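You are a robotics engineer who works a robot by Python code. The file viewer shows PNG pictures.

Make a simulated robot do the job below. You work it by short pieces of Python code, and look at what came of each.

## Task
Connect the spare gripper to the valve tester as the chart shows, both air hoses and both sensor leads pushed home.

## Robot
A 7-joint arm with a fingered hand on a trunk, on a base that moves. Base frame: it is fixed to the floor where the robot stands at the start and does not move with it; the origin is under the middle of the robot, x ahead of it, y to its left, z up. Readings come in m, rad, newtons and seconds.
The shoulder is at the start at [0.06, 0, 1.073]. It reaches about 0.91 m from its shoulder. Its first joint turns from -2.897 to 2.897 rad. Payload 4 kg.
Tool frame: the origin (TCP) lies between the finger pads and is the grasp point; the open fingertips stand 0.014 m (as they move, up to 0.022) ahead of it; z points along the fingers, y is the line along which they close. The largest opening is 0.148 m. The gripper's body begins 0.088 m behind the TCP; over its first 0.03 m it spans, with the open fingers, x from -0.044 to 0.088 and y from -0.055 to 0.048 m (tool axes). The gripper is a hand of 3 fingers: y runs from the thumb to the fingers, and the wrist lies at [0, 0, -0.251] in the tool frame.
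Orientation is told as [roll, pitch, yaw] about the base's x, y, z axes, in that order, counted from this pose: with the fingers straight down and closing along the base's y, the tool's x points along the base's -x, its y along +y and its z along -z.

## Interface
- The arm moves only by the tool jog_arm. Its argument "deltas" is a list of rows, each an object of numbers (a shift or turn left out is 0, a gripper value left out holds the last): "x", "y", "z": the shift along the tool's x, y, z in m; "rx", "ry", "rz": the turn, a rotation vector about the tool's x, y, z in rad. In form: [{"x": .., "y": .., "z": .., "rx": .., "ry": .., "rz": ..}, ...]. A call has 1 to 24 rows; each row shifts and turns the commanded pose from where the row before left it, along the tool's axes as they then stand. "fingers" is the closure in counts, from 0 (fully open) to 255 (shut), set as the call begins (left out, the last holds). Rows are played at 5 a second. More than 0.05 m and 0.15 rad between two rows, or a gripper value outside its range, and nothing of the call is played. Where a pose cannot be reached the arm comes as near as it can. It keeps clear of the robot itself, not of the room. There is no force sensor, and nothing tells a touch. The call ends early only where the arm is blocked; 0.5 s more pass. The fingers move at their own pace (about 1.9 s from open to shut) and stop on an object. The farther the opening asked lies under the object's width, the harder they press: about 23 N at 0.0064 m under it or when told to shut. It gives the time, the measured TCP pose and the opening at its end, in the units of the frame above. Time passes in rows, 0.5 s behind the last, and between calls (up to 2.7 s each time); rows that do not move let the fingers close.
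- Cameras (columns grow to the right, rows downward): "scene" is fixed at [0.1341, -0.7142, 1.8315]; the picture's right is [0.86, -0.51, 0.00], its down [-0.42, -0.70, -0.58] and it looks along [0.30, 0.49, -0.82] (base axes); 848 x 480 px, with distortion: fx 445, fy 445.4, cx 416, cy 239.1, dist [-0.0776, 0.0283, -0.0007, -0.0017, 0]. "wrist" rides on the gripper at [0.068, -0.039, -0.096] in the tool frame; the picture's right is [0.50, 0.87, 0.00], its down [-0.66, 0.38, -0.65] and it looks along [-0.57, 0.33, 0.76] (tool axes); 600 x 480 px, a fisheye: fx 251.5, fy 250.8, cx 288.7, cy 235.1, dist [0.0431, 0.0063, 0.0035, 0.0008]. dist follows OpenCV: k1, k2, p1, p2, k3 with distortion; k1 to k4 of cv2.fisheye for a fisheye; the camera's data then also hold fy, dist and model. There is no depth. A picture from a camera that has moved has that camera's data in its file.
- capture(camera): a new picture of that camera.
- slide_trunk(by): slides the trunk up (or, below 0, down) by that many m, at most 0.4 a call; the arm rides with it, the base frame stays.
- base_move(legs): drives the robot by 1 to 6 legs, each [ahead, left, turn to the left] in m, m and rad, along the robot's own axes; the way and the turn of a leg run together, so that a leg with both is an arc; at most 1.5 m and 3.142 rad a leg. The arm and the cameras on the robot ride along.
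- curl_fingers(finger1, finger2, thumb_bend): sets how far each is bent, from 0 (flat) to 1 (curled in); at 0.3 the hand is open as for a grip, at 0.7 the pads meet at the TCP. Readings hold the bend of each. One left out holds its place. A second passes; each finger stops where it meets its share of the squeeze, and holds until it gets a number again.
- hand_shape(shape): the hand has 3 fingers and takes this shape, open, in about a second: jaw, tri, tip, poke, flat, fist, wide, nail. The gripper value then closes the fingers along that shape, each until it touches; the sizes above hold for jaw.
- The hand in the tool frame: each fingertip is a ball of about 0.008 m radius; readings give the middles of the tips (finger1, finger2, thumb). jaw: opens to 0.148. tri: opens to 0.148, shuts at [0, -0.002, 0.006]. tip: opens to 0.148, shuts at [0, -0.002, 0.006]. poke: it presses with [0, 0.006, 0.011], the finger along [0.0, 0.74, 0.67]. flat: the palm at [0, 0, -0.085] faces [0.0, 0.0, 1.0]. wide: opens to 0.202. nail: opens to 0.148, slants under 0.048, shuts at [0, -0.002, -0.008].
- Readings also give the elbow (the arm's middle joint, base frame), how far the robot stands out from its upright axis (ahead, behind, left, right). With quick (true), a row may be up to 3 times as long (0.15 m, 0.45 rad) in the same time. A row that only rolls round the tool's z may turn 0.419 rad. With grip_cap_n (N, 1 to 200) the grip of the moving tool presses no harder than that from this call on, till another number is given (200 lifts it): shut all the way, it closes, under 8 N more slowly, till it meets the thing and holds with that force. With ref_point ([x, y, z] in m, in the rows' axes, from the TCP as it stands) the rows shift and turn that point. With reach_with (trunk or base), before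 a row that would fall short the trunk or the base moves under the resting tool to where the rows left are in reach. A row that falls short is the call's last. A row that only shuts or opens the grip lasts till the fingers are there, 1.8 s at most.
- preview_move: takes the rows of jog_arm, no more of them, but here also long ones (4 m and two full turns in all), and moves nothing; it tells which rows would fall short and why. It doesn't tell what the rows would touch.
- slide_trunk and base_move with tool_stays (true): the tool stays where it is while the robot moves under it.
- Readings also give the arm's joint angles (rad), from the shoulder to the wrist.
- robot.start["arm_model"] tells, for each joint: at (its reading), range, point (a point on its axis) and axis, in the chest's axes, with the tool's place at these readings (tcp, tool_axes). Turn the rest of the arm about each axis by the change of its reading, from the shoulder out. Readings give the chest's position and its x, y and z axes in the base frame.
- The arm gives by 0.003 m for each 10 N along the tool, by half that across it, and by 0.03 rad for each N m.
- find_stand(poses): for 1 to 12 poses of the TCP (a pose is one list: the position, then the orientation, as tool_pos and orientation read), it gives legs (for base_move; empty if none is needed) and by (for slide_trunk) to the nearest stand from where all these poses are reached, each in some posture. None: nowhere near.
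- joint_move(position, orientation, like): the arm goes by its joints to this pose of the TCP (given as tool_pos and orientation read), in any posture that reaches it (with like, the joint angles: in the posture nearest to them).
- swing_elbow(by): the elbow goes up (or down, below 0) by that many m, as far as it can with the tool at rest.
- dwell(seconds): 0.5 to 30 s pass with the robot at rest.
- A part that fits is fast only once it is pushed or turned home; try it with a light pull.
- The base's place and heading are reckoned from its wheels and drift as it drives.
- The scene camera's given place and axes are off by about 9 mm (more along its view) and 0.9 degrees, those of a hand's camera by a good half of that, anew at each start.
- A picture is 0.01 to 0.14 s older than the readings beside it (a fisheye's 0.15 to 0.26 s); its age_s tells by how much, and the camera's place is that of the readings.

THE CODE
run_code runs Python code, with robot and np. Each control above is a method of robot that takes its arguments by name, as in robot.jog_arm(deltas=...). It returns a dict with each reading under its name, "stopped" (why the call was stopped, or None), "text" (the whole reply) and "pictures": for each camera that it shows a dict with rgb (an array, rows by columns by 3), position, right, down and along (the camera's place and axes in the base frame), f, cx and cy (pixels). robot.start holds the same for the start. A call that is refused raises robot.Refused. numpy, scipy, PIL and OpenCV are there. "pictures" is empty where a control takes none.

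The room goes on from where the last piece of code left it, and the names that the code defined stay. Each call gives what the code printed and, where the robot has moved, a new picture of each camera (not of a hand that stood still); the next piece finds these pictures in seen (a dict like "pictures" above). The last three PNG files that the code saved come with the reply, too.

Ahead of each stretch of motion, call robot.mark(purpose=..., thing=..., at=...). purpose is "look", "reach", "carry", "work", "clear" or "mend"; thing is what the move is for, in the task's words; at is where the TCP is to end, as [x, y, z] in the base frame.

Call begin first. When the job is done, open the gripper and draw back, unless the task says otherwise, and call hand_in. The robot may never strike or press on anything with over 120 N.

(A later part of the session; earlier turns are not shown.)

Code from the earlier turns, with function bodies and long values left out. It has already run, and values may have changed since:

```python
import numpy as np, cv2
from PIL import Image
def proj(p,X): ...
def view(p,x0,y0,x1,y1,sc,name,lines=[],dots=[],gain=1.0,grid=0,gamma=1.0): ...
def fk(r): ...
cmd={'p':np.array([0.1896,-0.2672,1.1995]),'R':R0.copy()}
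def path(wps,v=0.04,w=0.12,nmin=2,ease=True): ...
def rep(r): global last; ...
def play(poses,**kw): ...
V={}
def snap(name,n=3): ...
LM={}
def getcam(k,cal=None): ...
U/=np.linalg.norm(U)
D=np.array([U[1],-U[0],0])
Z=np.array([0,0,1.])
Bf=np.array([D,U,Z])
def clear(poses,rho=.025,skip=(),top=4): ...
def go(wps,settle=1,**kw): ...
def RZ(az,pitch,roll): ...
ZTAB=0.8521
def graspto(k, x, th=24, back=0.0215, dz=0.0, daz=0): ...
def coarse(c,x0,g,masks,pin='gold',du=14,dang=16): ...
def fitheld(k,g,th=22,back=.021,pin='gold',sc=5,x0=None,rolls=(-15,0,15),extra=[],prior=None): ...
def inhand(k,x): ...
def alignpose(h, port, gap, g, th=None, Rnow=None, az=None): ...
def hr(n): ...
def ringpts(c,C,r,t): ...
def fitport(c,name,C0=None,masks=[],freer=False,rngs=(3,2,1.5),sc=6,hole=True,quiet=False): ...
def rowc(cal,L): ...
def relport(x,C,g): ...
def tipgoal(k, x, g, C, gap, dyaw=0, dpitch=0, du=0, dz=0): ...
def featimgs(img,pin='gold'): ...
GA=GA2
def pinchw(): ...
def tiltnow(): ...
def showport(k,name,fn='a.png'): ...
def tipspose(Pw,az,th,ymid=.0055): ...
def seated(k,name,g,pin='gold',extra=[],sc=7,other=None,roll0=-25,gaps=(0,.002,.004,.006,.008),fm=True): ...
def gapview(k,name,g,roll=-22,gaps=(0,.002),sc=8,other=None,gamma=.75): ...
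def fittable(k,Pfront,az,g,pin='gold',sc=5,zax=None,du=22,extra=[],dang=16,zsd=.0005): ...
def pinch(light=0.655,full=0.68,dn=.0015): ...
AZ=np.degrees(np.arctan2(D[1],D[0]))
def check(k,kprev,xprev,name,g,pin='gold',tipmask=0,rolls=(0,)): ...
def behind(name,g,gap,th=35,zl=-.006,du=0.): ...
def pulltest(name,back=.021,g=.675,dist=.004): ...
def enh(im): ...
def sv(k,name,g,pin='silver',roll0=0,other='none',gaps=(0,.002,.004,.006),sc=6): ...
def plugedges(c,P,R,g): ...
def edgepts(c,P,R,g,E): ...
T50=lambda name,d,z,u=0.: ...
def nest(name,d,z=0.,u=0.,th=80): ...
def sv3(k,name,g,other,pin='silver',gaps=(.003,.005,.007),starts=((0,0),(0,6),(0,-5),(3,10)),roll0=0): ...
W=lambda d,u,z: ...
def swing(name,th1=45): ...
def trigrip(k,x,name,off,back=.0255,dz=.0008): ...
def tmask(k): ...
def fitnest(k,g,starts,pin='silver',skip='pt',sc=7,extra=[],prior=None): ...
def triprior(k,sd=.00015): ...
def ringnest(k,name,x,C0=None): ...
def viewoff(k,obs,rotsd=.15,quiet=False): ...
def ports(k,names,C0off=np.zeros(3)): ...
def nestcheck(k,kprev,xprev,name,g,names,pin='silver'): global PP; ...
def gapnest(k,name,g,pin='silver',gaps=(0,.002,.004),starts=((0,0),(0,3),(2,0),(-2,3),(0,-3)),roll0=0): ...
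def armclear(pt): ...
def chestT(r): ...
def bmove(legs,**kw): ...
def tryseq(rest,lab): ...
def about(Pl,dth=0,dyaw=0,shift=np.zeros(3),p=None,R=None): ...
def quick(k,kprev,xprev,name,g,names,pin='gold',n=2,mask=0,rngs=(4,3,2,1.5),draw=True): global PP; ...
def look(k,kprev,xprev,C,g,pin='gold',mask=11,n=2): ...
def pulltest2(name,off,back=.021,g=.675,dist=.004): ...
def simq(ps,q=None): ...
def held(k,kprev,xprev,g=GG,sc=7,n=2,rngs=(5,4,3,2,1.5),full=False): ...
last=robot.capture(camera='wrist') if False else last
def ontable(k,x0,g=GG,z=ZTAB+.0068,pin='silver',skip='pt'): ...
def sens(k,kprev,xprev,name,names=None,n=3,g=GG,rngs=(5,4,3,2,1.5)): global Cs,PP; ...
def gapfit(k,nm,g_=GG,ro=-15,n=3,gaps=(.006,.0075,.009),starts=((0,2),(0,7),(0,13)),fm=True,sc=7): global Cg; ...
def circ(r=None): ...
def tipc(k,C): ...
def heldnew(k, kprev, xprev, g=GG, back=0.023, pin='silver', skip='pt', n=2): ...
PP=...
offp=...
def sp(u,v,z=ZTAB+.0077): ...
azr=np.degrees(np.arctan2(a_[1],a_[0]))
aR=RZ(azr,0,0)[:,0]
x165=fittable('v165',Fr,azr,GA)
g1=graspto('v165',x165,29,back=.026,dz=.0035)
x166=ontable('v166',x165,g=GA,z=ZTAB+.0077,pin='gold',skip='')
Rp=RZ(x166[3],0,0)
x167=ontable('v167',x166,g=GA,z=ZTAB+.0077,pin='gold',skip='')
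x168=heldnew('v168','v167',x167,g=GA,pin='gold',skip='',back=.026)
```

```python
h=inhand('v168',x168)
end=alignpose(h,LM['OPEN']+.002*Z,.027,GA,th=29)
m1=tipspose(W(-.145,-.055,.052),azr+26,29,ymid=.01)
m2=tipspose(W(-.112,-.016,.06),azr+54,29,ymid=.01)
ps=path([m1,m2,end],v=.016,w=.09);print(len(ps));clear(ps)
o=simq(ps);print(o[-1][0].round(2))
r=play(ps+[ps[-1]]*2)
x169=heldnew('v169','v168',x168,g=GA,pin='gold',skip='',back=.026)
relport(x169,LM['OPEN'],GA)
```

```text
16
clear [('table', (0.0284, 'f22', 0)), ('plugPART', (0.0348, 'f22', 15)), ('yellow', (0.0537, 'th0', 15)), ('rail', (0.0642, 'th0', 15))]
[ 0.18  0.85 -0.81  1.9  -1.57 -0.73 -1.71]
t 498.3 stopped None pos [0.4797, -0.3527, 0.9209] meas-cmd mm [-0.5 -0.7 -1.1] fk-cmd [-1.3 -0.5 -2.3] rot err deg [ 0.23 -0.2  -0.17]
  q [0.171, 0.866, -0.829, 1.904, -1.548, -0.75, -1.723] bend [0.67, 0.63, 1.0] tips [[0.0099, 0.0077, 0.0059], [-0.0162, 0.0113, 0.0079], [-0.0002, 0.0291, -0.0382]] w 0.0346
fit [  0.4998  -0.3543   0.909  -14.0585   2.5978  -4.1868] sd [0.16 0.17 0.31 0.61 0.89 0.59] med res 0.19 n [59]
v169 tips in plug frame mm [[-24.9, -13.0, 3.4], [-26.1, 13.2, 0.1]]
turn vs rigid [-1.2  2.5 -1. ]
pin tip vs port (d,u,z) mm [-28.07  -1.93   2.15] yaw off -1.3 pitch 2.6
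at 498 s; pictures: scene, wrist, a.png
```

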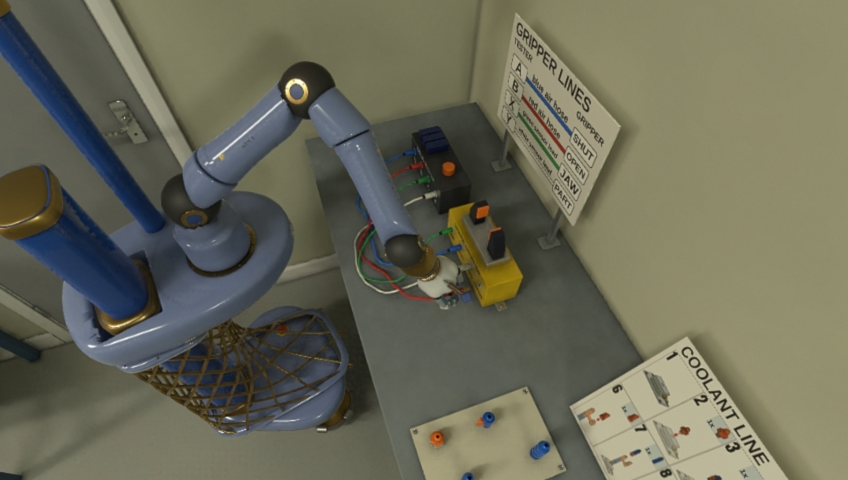

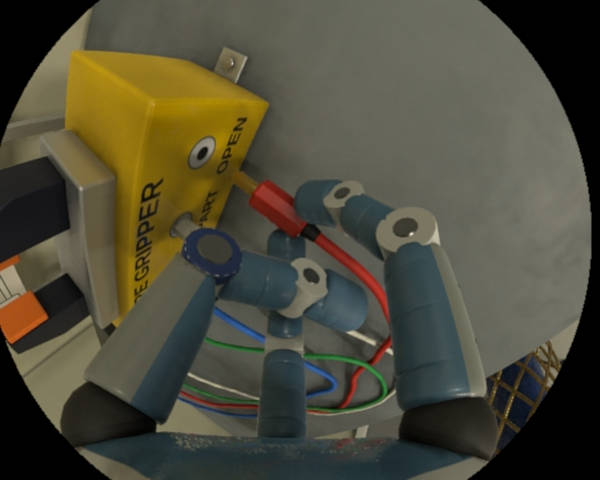

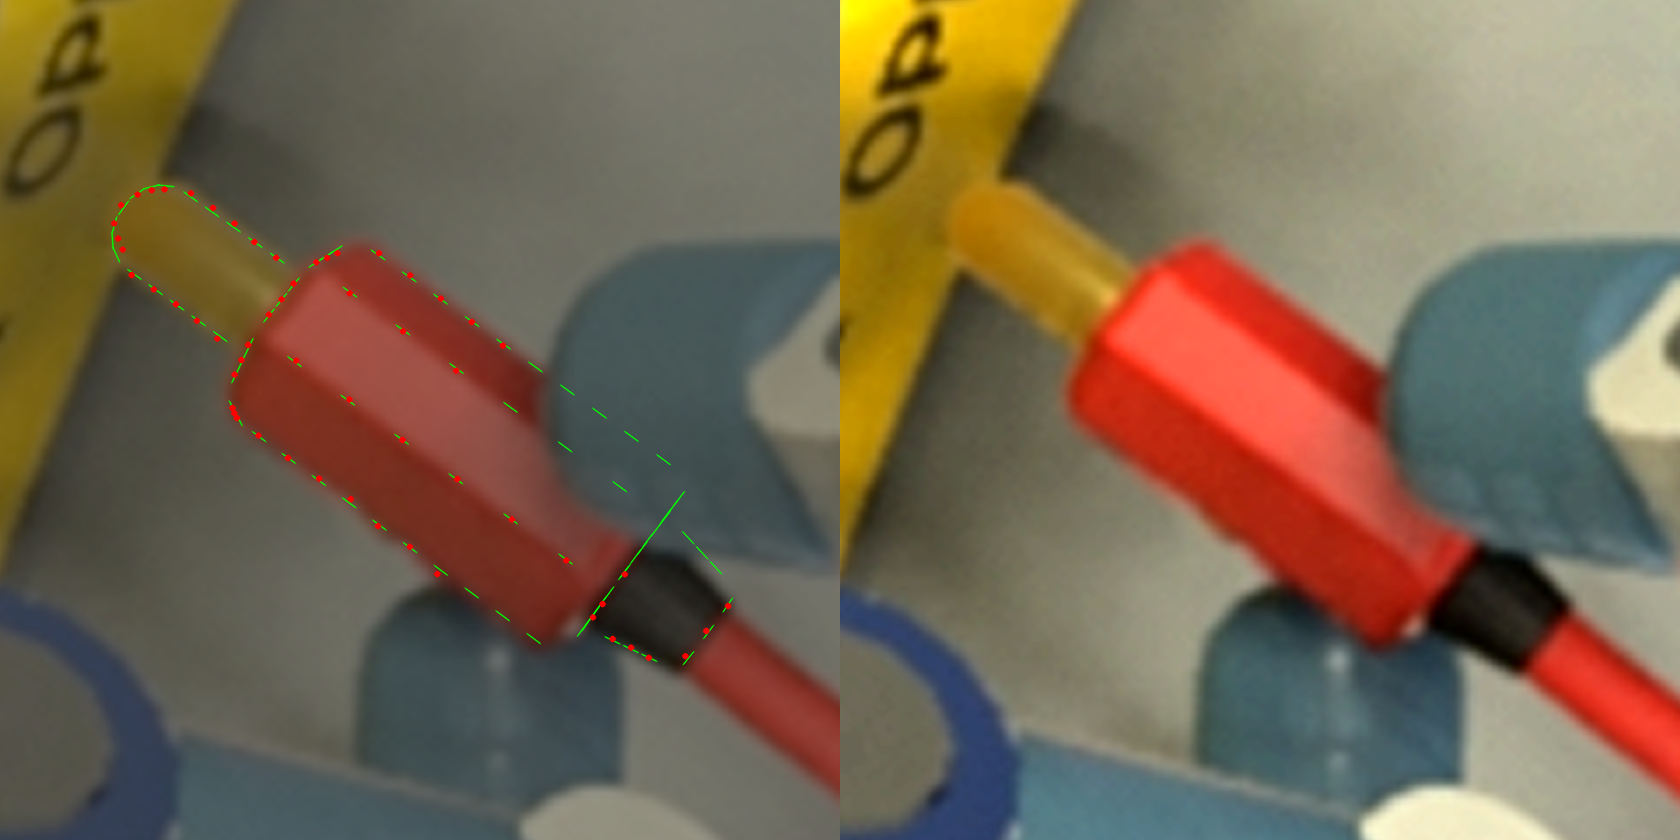

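```python
x169,C1,C2=check('v169','v169',x169,'OPEN',GA)
print((Bf@(C1-LM['OPEN'])*1e3).round(1),(Bf@(C2-LM['OPEN'])*1e3).round(1),'offp',(Bf@offp*1e3).round(1))
```

```text
fit [  0.4998  -0.3543   0.9089 -14.2863   2.674   -4.1788] sd [0.16 0.18 0.32 0.63 0.91 0.59] med res 0.21 n [59] score 9.7
v169 tips in plug frame mm [[-24.9, -13.1, 3.5], [-26.2, 13.1, 0.2]]
OPEN px 202.01 152.77 C-LM (d,u,z) mm [-1.54  0.31 -0.97] r [9.91 4.24] n [32, 32]
OPEN px 202.01 152.77 C-LM (d,u,z) mm [-1.61  0.25 -0.87] r [9.9  4.25] n [32, 32]
ray-corrected: pin tip vs port (d,u,z) mm [-26.51  -2.31   3.09] yaw off -1.6 pitch 2.7
size-depth:   pin tip vs port (d,u,z) mm [-26.44  -2.26   2.99] yaw off -1.6 pitch 2.7
[-1.5  0.3 -1. ] [-1.6  0.3 -0.9] offp [-1.   0.  -1.2]
at 498 s; pictures: a.png
```

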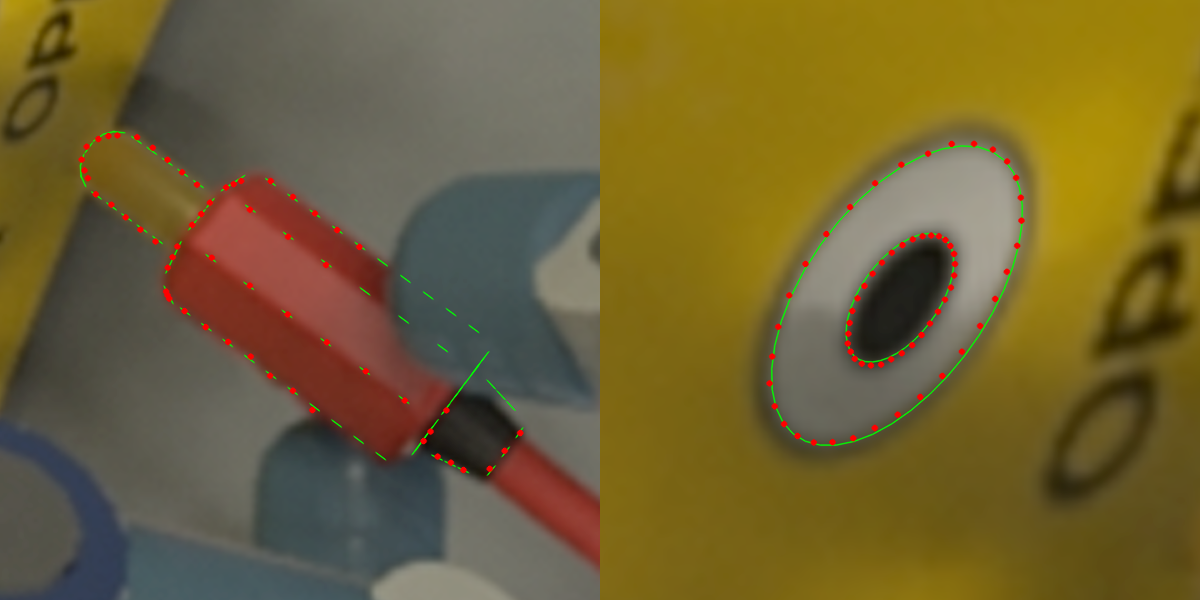

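```python
tg=tipgoal('v169',x169,GA,C1,.0045,1.6,-2.0)
r=go([tg],v=.006,w=.04,settle=2)
snap('v170',3)
x170,C3,C4=check('v170','v169',x169,'OPEN',GA)
c=getcam('v170.w');u,v=np.round(proj(c,C3));Image.fromarray(enh(view(c,u-35,v-35,u+55,v+55,9,None))).save('b.png')
```

```text
t 499.9 stopped None pos [0.5025, -0.3567, 0.9188] meas-cmd mm [ 0.1 -1.1 -1.3] fk-cmd [-0.9 -1.5 -2.1] rot err deg [-0.09 -0.15 -0.05]
  q [0.154, 0.922, -0.852, 1.794, -1.637, -0.782, -1.597] bend [0.67, 0.63, 1.0] tips [[0.0102, 0.0093, 0.0056], [-0.0162, 0.0113, 0.0079], [-0.0002, 0.0291, -0.0382]] w 0.0348
fit [  0.522   -0.3592   0.9093 -15.2899   7.5793  -5.3004] sd [0.11 0.22 0.38 0.54 0.83 0.66] med res 0.22 n [61] score 9.22
v170 tips in plug frame mm [[-25.8, -13.5, 3.3], [-27.1, 12.9, 0.4]]
OPEN px 228.62 170.55 C-LM (d,u,z) mm [-1.43 -0.47 -1.  ] r [9.93 4.21] n [26, 22]
OPEN px 228.63 170.56 C-LM (d,u,z) mm [-1.6  -0.67 -0.66] r [9.9  4.25] n [26, 22]
ray-corrected: pin tip vs port (d,u,z) mm [-4.02 -1.69  4.85] yaw off -2.6 pitch 7.6
size-depth:   pin tip vs port (d,u,z) mm [-3.86 -1.49  4.51] yaw off -2.6 pitch 7.6
at 502 s; pictures: scene, wrist, a.png, b.png
```

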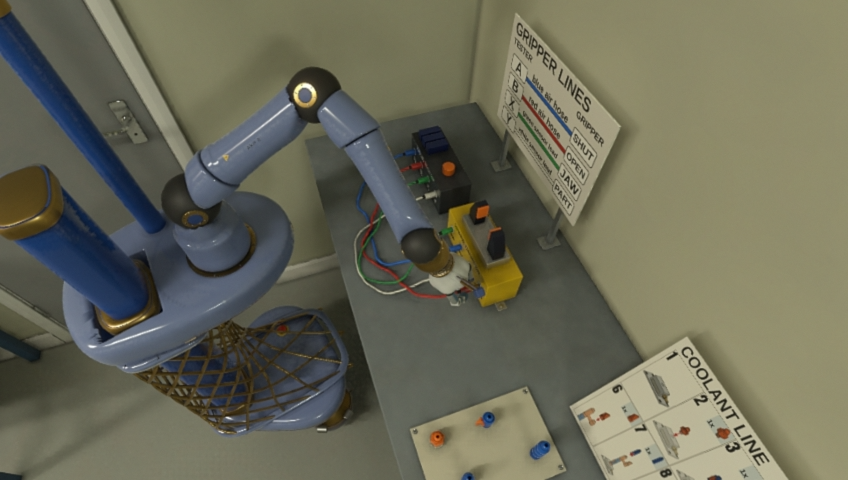

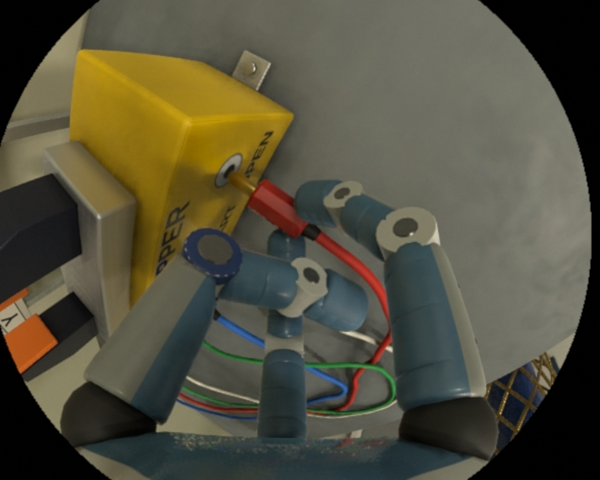

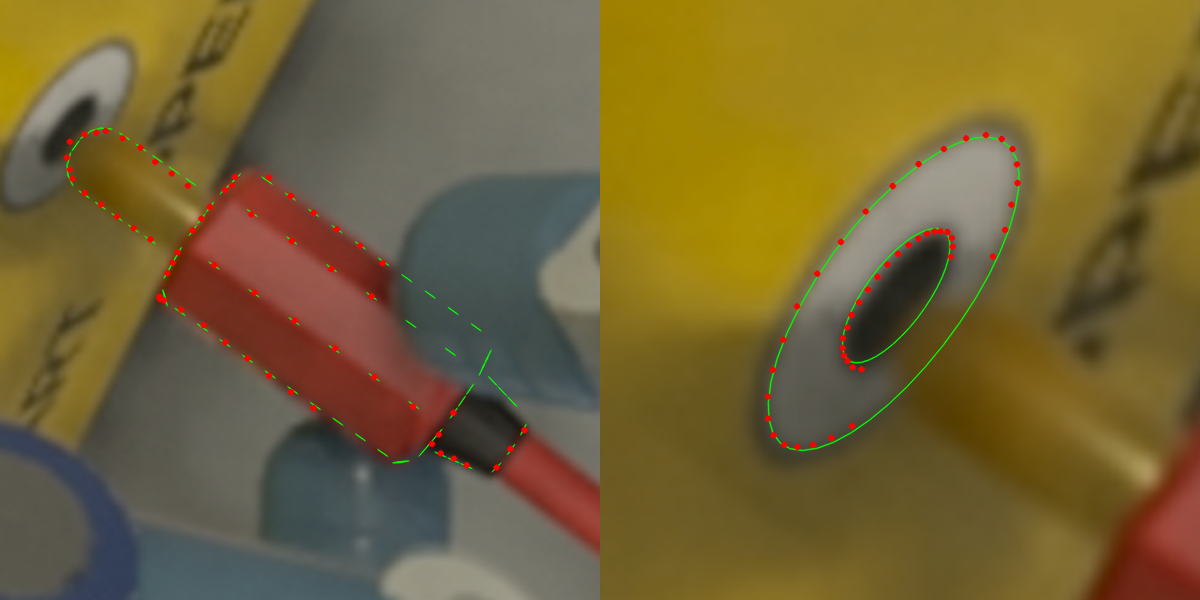

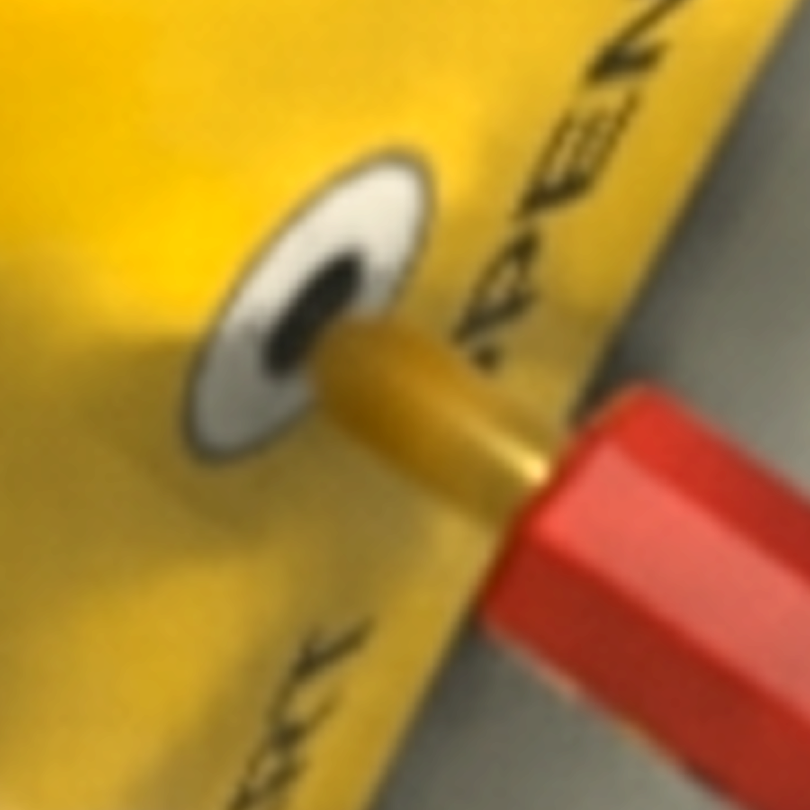

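```python
x171,e=quick('v171','v170',x170,'OPEN',GA,['OPEN'])
print((Bf@(PP['OPEN']-LM['OPEN'])*1e3).round(1))
x172,e=quick('v172','v171',x171,'OPEN',GA,['OPEN'])
print({k:v for k,v in V['v171']['w'].items() if k not in('rgb',)}.keys())
```

```text
fit [  0.522   -0.3591   0.9095 -14.98     8.0155  -5.9199] sd [0.1  0.17 0.29 0.43 0.65 0.64] med res 0.19 n [59]
v171 tips in plug frame mm [[-25.9, -13.4, 3.4], [-27.1, 13.0, 0.5]]
off {'OPEN': [-1.4, -0.5, -1.0]} rot [-0.  0.  0.] res px [-0. -0.]
pin tip vs port (d,u,z) mm [-4.06 -1.52  5.09] yaw off -2.2 pitch 8.0
took 3.7
[-1.4 -0.5 -1. ]
fit [  0.522   -0.3592   0.9095 -15.0245   8.186   -6.0802] sd [0.1  0.18 0.31 0.46 0.68 0.65] med res 0.19 n [60]
v172 tips in plug frame mm [[-25.9, -13.4, 3.4], [-27.1, 13.0, 0.5]]
off {'OPEN': [-1.4, -0.5, -1.0]} rot [-0.  0.  0.] res px [-0. -0.]
pin tip vs port (d,u,z) mm [-4.07 -1.58  5.23] yaw off -2.3 pitch 8.2
took 3.9
dict_keys(['position', 'right', 'down', 'along', 'f', 'cx', 'cy', 'fy', 'dist', 'model', 'age_s', 'r'])
at 502 s; pictures: a.png
```

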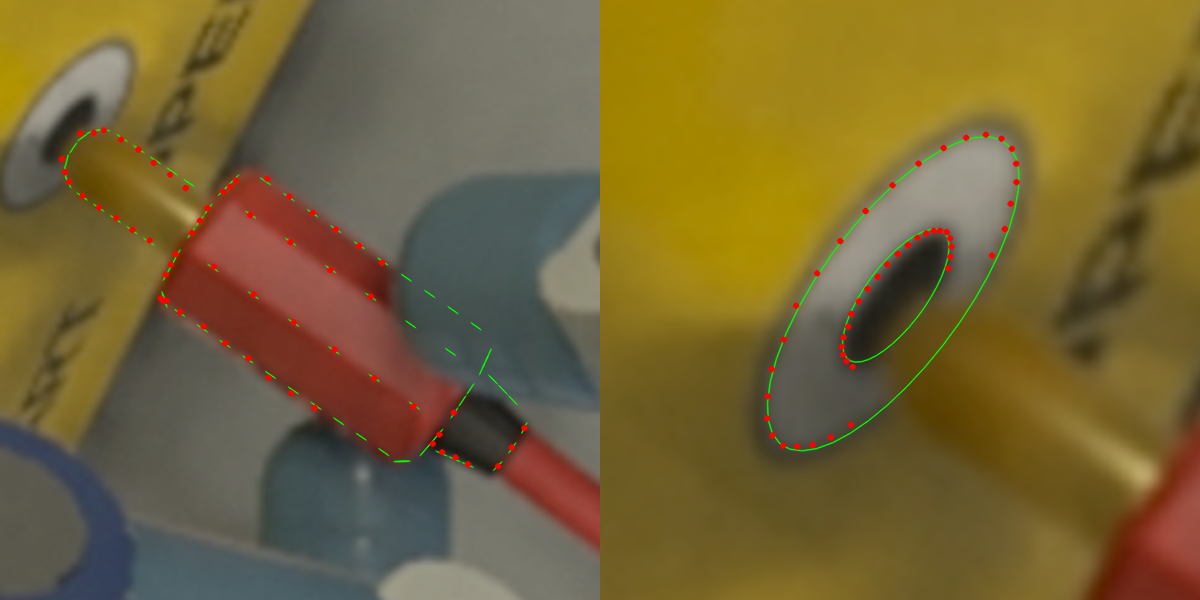

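```python
Cop=PP['OPEN'].copy()
c=getcam('v172.w');vr=c['position']-Cop;print('ray',(Bf@vr/np.linalg.norm(vr)).round(2))
tg=tipgoal('v172',x172,GA,Cop,.0032,2.0,-3.0,dz=-.0003)
clear([tg],skip=())
r=go([tg],v=.003,w=.03,settle=2)
x173,e=quick('v173','v172',x172,'OPEN',GA,['OPEN'])
c=getcam('v173.w');u,v=np.round(proj(c,PP['OPEN']));Image.fromarray(enh(view(c,u-35,v-35,u+55,v+55,9,None))).save('b.png')
```

```text
ray [-0.38 -0.47  0.8 ]
clear [('plugPART', (0.0177, 'f22', 0)), ('yellow', (0.0252, 'th0', 0)), ('rail', (0.0361, 'th0', 0)), ('jaws', (0.0442, 'th0', 0))]
t 503.2 stopped None pos [0.5033, -0.357, 0.9138] meas-cmd mm [-0.6 -1.4 -2.6] fk-cmd [-1.  -0.3 -1.6] rot err deg [-0.14 -0.16  0.  ]
  q [0.15, 0.949, -0.867, 1.742, -1.723, -0.817, -1.534] bend [0.67, 0.63, 1.0] tips [[0.0102, 0.0093, 0.0056], [-0.0162, 0.0113, 0.0079], [-0.0002, 0.0291, -0.0382]] w 0.0345
fit [  0.523   -0.3576   0.9061 -13.6405   6.1555  -5.5419] sd [0.1  0.21 0.35 0.48 0.72 0.68] med res 0.24 n [61]
v173 tips in plug frame mm [[-25.7, -13.4, 3.2], [-27.3, 13.0, 0.4]]
off {'OPEN': [-0.8, 0.5, -0.0]} rot [0. 0. 0.] res px [-0. -0.]
pin tip vs port (d,u,z) mm [-3.97 -0.33  0.34] yaw off -0.9 pitch 6.2
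took 4.3
at 503 s; pictures: scene, wrist, a.png, b.png
```

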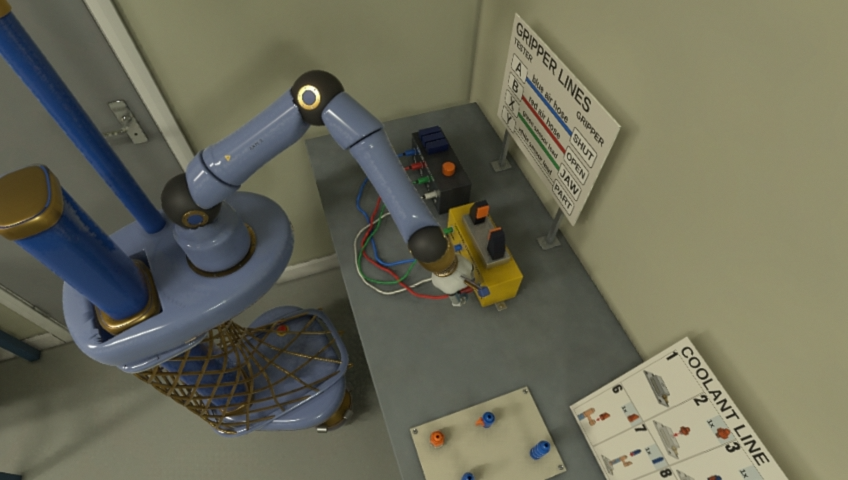

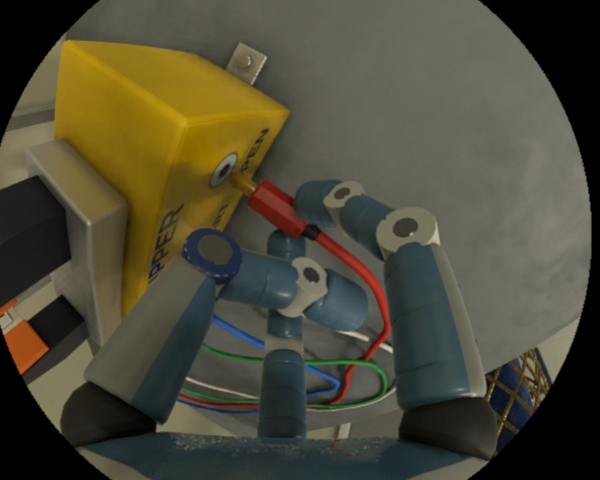

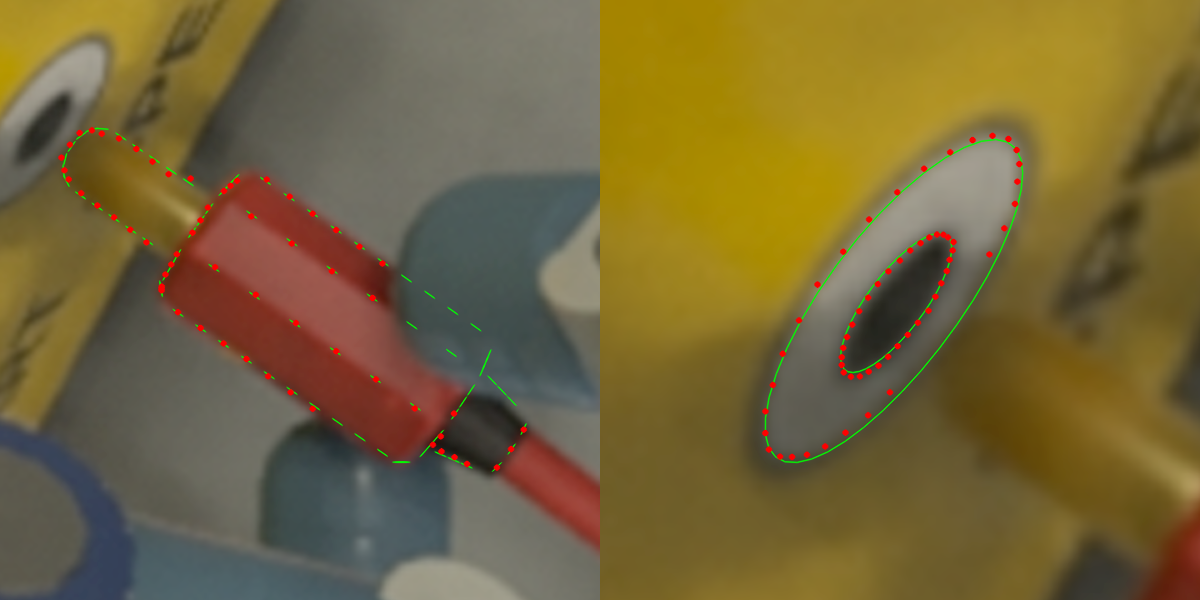

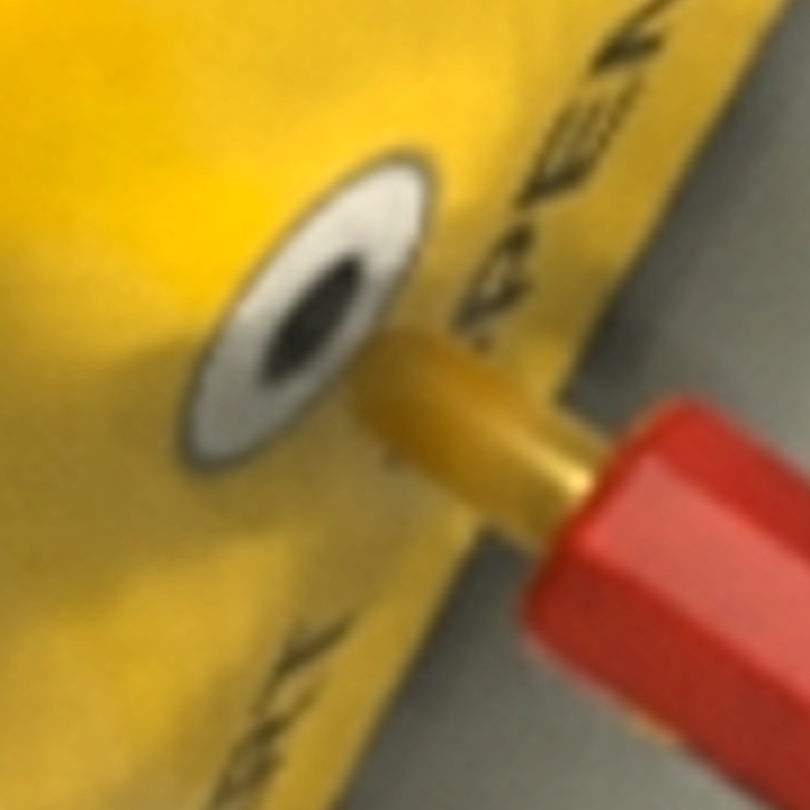

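```python
Cop=PP['OPEN'].copy()
robot.mark(purpose='work',thing='red air hose plug, insert in OPEN',at=(cmd['p']+.013*D).tolist())
r=go([(cmd['p']+.003*D+.0003*U-.0004*Z,None),(cmd['p']+.009*D+.0003*U-.0001*Z,None)],v=.002,settle=2)
x174=look('v174','v173',x173,Cop,GA)
```

```text
t 505.3 stopped None pos [0.5113, -0.3583, 0.9137] meas-cmd mm [-1.4 -1.  -2.6] fk-cmd [-0.3 -0.6 -1. ] rot err deg [-0.14 -0.16 -0.06]
  q [0.15, 0.965, -0.867, 1.705, -1.735, -0.822, -1.499] bend [0.67, 0.62, 1.0] tips [[0.0102, 0.0095, 0.0059], [-0.017, 0.0123, 0.0084], [-0.0002, 0.0291, -0.0382]] w 0.0342
if rigid: pin tip vs port (d,u,z) mm [ 5.23 -0.07  0.53] yaw off -0.9 pitch 6.2
fit [  0.5307  -0.3589   0.9064 -14.4206   7.4265  -5.7634] sd [0.1  0.29 0.49 0.61 0.91 0.7 ] med res 0.2 n [50]
v174 tips in plug frame mm [[-24.1, -13.8, 3.2], [-26.8, 13.3, -0.0]]
pin tip vs port (d,u,z) mm [ 3.73 -0.19  0.94] yaw off -1.7 pitch 7.4
at 505 s; pictures: scene, wrist, a.png
```

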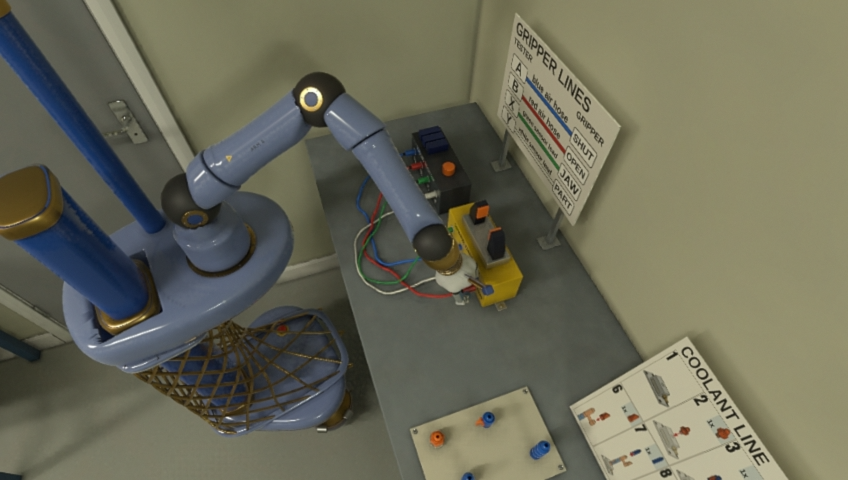

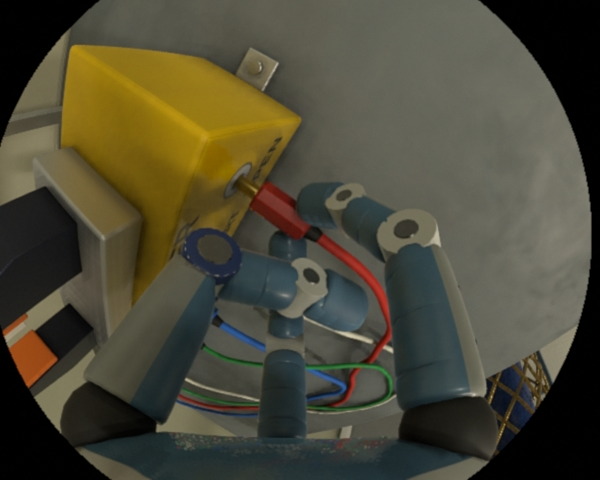

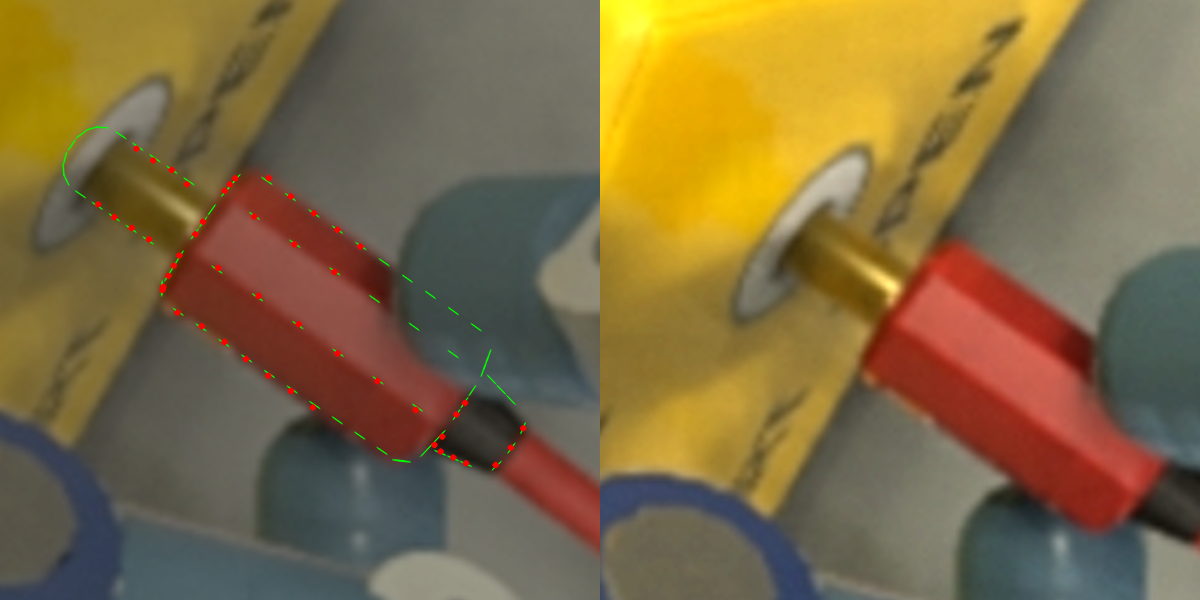

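```python
r=go([(cmd['p']+.0018*D-.0005*U+.0028*Z,None),(cmd['p']+.0058*D-.0008*U+.004*Z,None)],v=.0018,settle=2)
x175=look('v175','v174',x174,Cop,GA,mask=16)
print('lag',(Bf@(fk(last)[0]-cmd['p'])*1e3).round(1))
```

```text
t 507.2 stopped None pos [0.5167, -0.3614, 0.9193] meas-cmd mm [-1.5 -2.1 -1. ] fk-cmd [-1.9 -1.4 -1.6] rot err deg [-0.06 -0.06 -0.11]
  q [0.152, 0.97, -0.873, 1.681, -1.754, -0.833, -1.471] bend [0.67, 0.62, 1.0] tips [[0.0097, 0.0111, 0.006], [-0.0162, 0.0136, 0.0085], [-0.0002, 0.0291, -0.0382]] w 0.034
if rigid: pin tip vs port (d,u,z) mm [ 8.36 -2.43  4.24] yaw off -1.7 pitch 7.3
fit [  0.5339  -0.3607   0.9065 -12.6739   2.5404  -6.6588] sd [0.08 0.29 0.44 0.82 1.16 0.66] med res 0.19 n [48]
v175 tips in plug frame mm [[-24.9, -13.7, 3.7], [-26.3, 12.1, 0.4]]
pin tip vs port (d,u,z) mm [ 7.36 -0.73 -0.25] yaw off 0.1 pitch 2.5
lag [-1.6 -1.8 -1.6]
at 507 s; pictures: scene, wrist, a.png
```

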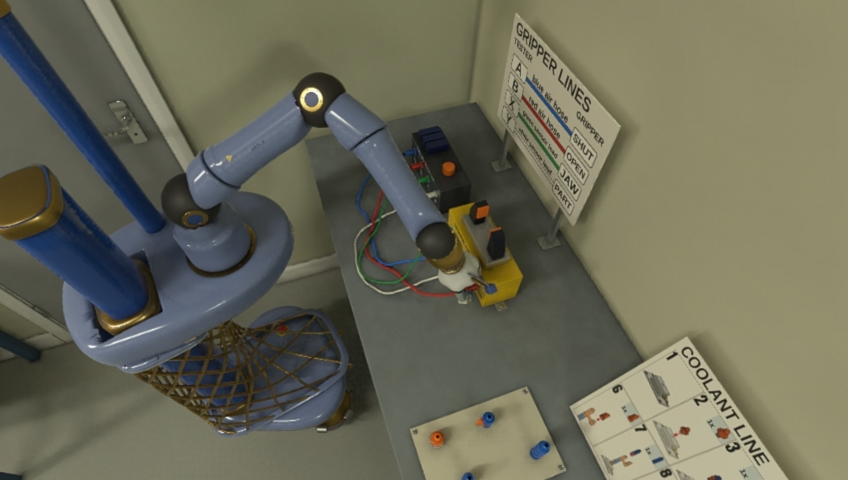

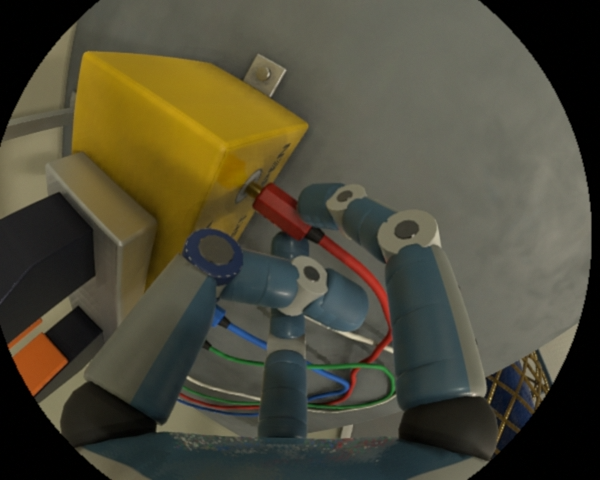

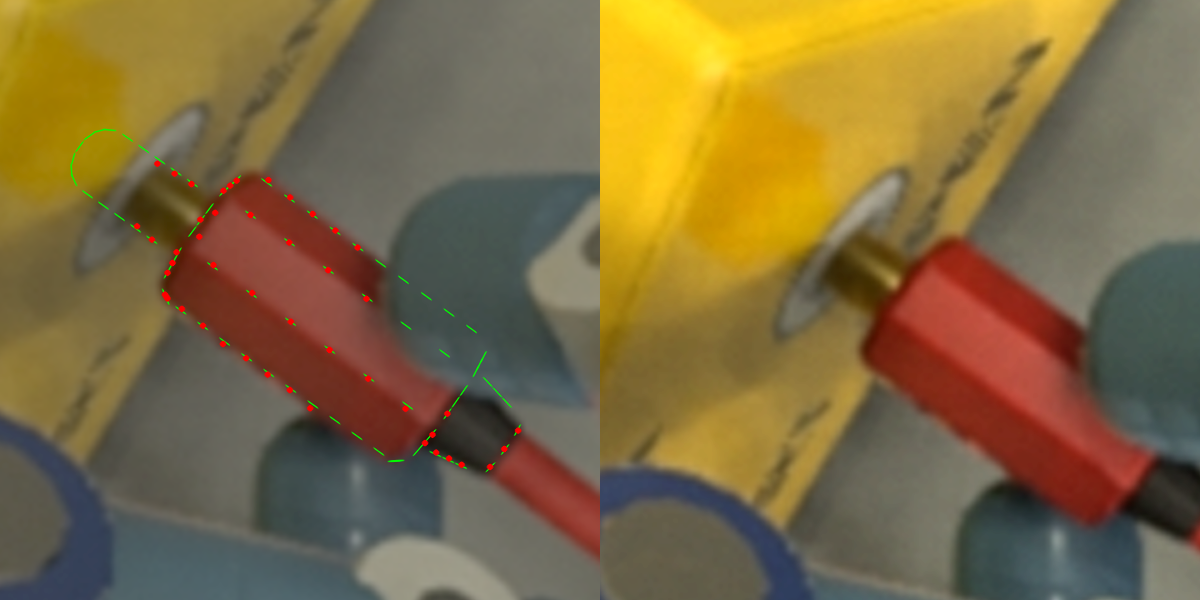

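```python
r=go([(cmd['p']+.0036*D+.0003*U+.0012*Z,None)],v=.0016,settle=2)
x176=look('v176','v175',x175,Cop,GA,mask=19)
print('lag',(Bf@(fk(last)[0]-cmd['p'])*1e3).round(1))
```

```text
t 508.8 stopped None pos [0.5187, -0.3612, 0.9198] meas-cmd mm [-3.1 -1.4 -1.7] fk-cmd [-2.2 -0.6 -2.3] rot err deg [-0.14  0.07  0.06]
  q [0.15, 0.974, -0.873, 1.67, -1.759, -0.834, -1.459] bend [0.67, 0.62, 1.0] tips [[0.0101, 0.0114, 0.0061], [-0.0175, 0.013, 0.0091], [-0.0002, 0.0291, -0.0382]] w 0.0335
if rigid: pin tip vs port (d,u,z) mm [10.15  0.22  0.19] yaw off 0.2 pitch 2.5
fit [  0.5357  -0.3607   0.9068 -13.7656   2.7219  -6.4101] sd [0.08 0.29 0.46 0.77 1.08 0.67] med res 0.19 n [46]
v176 tips in plug frame mm [[-23.8, -14.1, 3.8], [-24.7, 13.4, 0.2]]
pin tip vs port (d,u,z) mm [ 9.09 -0.62  0.05] yaw off -1.0 pitch 2.7
lag [-2.  -1.1 -2.3]
at 509 s; pictures: scene, wrist, a.png
```

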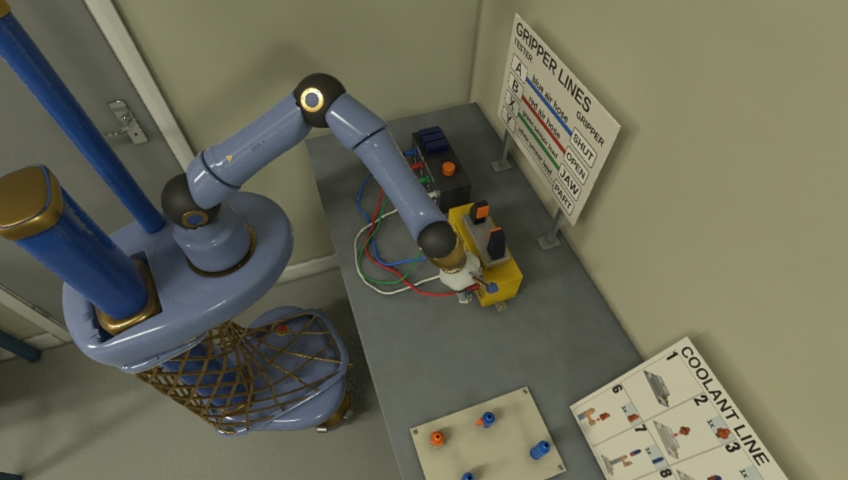

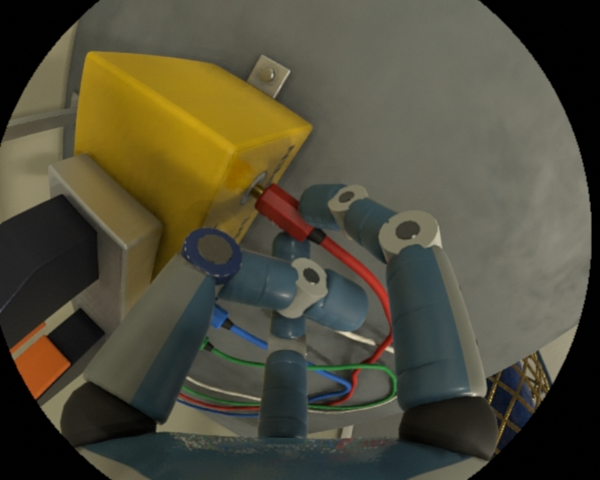

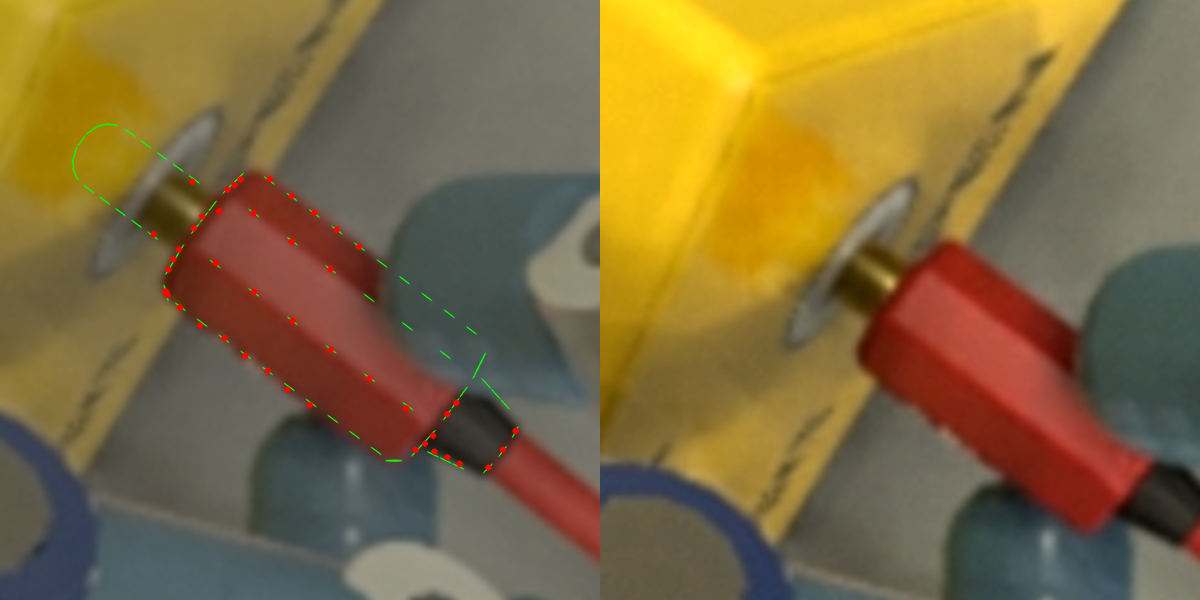

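```python
robot.mark(purpose='work',thing='red air hose plug, push home in OPEN',at=tipspose(LM['OPEN']-.028*D,AZ,35,ymid=.006)[0].tolist())
behind('OPEN',GA,.0066,zl=-.005,du=.0005)
x177=sv('v177','OPEN',GA,pin='gold',roll0=-6,other='none',gaps=(.005,.0065,.008))
print('lag',(Bf@(fk(last)[0]-cmd['p'])*1e3).round(1))
p,R=V['v177']['tp'];print('tips vs port',(((p+np.array(last['fingertips'][:2])@R.T)-Cop)@Bf.T*1e3).round(1))
```

```text
t 510.0 stopped None pos [0.522, -0.3599, 0.9186] meas-cmd mm [ 0.2 -0.1 -2.9] fk-cmd [-0.8  0.  -3.6] rot err deg [-0.03 -0.19  0.12]
  q [0.15, 0.976, -0.871, 1.669, -1.756, -0.833, -1.459] bend [0.61, 0.62, 1.0] tips [[0.0183, 0.0155, 0.0059], [-0.0174, 0.0141, 0.008], [-0.0002, 0.0291, -0.0382]] w 0.0347
t 511.8 stopped None pos [0.4982, -0.3526, 0.9092] meas-cmd mm [-0.3 -0.7 -1.7] fk-cmd [ 0.3 -0.2 -1.9] rot err deg [ 0.15 -0.1  -0.21]
  q [0.237, 0.89, -0.749, 1.922, -1.307, -0.791, -2.011] bend [0.61, 0.61, 1.0] tips [[0.0212, 0.0128, 0.0065], [-0.0209, 0.0125, 0.006], [-0.0002, 0.0291, -0.0382]] w 0.0368
t 513.1 stopped None pos [0.4981, -0.3527, 0.909] meas-cmd mm [-0.4 -0.8 -1.9] fk-cmd [-0.5 -1.  -2. ] rot err deg [ 0.1  -0.09 -0.21]
  q [0.237, 0.89, -0.75, 1.922, -1.309, -0.789, -2.009] bend [0.68, 0.68, 1.0] tips [[0.01, 0.0061, 0.0058], [-0.0103, 0.0063, 0.0069], [-0.0003, 0.0281, -0.04]] w 0.0371
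view offset [0. 0. 0.] own ring [-1.5 -0.  -1.1]
gap 5.5 mm yaw -2.3 pitch 4.1 roll -6 off -0.1 0.0 score 8.3
v177 tips in plug frame mm [[-40.4, -12.4, -2.4], [-40.7, 7.9, -3.3]]
lag [-0.2 -1.1 -2. ]
tips vs port [[-46.7 -11.   -6.9]
 [-46.2   9.3  -7.9]]
at 513 s; pictures: scene, wrist, a.png
```

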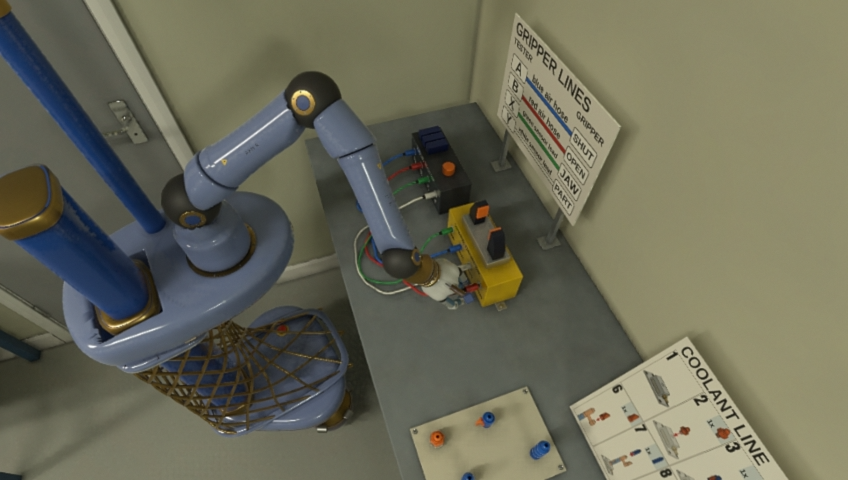

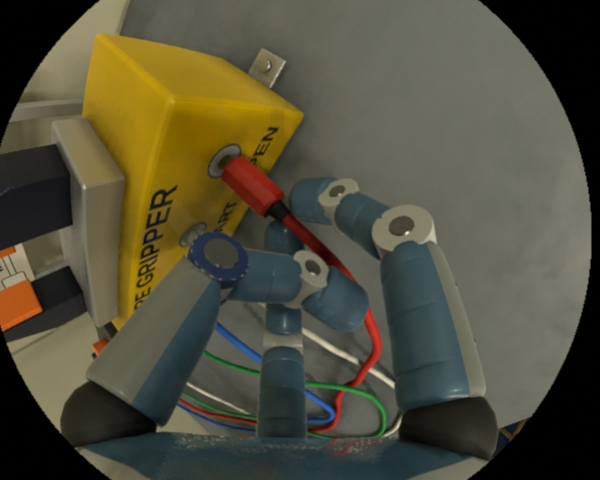

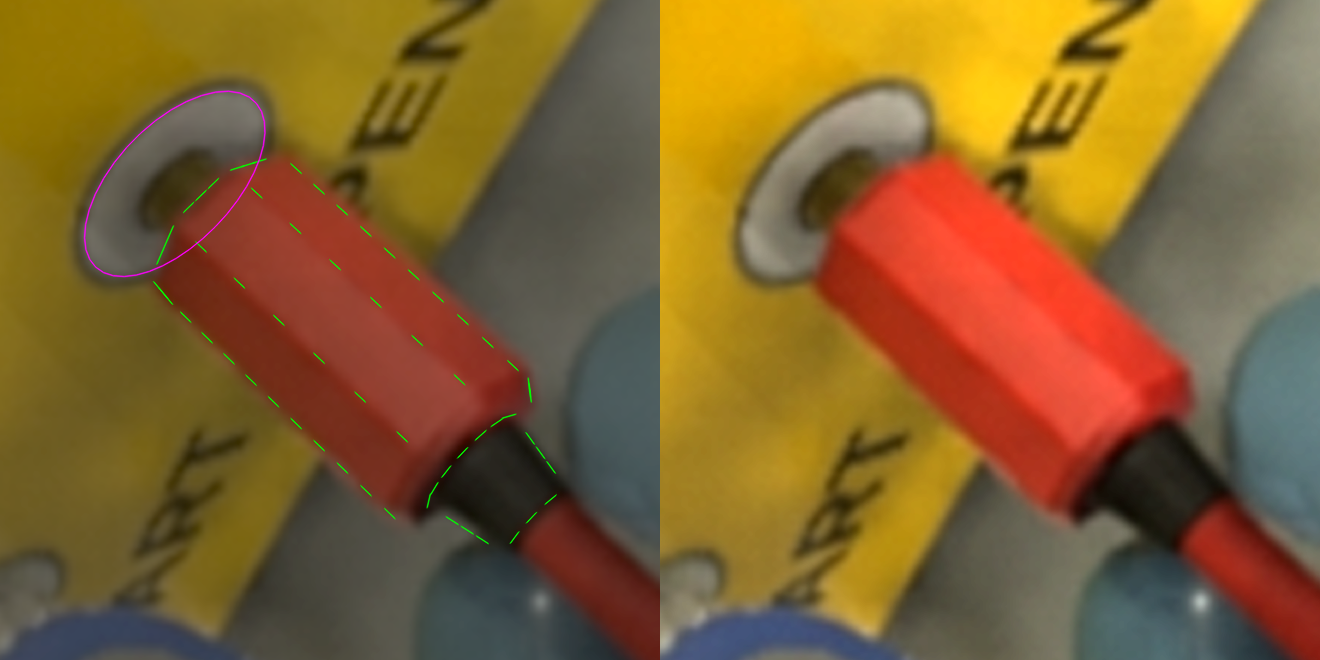

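```python
w1=tipspose(LM['OPEN']-.0415*D-.0005*Z+.0011*U,AZ,35,ymid=.006)
w2=tipspose(LM['OPEN']-.029*D+.002*Z+.0011*U,AZ,35,ymid=.006)
clear([w1,w2])
r=go([w1,w2],v=.002,settle=2)
x178=sv('v178','OPEN',GA,pin='gold',roll0=-6,other='none',gaps=(0,.002,.004))
print('lag',(Bf@(fk(last)[0]-cmd['p'])*1e3).round(1))
p,R=V['v178']['tp'];print('tips vs port',(((p+np.array(last['fingertips'][:2])@R.T)-Cop)@Bf.T*1e3).round(1))
```

```text
clear [('plugPART', (0.0074, 'f21', 1)), ('yellow', (0.0251, 'th0', 1)), ('rail', (0.0347, 'th0', 1)), ('table', (0.0421, 'f22', 0))]
t 516.4 stopped None pos [0.5143, -0.355, 0.9173] meas-cmd mm [-1.9  0.3 -0.6] fk-cmd [-2.6 -0.7 -0.5] rot err deg [ 0.05  0.22 -0.09]
  q [0.229, 0.89, -0.75, 1.869, -1.363, -0.771, -1.929] bend [0.66, 0.65, 1.0] tips [[0.0119, 0.0116, 0.007], [-0.0117, 0.0122, 0.0077], [-0.0003, 0.0281, -0.04]] w 0.0361
view offset [0. 0. 0.] own ring [-1.4  0.1 -0.7]
gap 0.9 mm yaw 0.2 pitch -2.6 roll -5 off 0.3 -0.0 score 10.1
v178 tips in plug frame mm [[-32.9, -12.0, -3.5], [-32.8, 11.6, -4.4]]
lag [-2.4 -1.2 -0.5]
tips vs port [[-34.6 -12.2  -2.5]
 [-34.6  11.4  -3.5]]
at 516 s; pictures: scene, wrist, a.png
```

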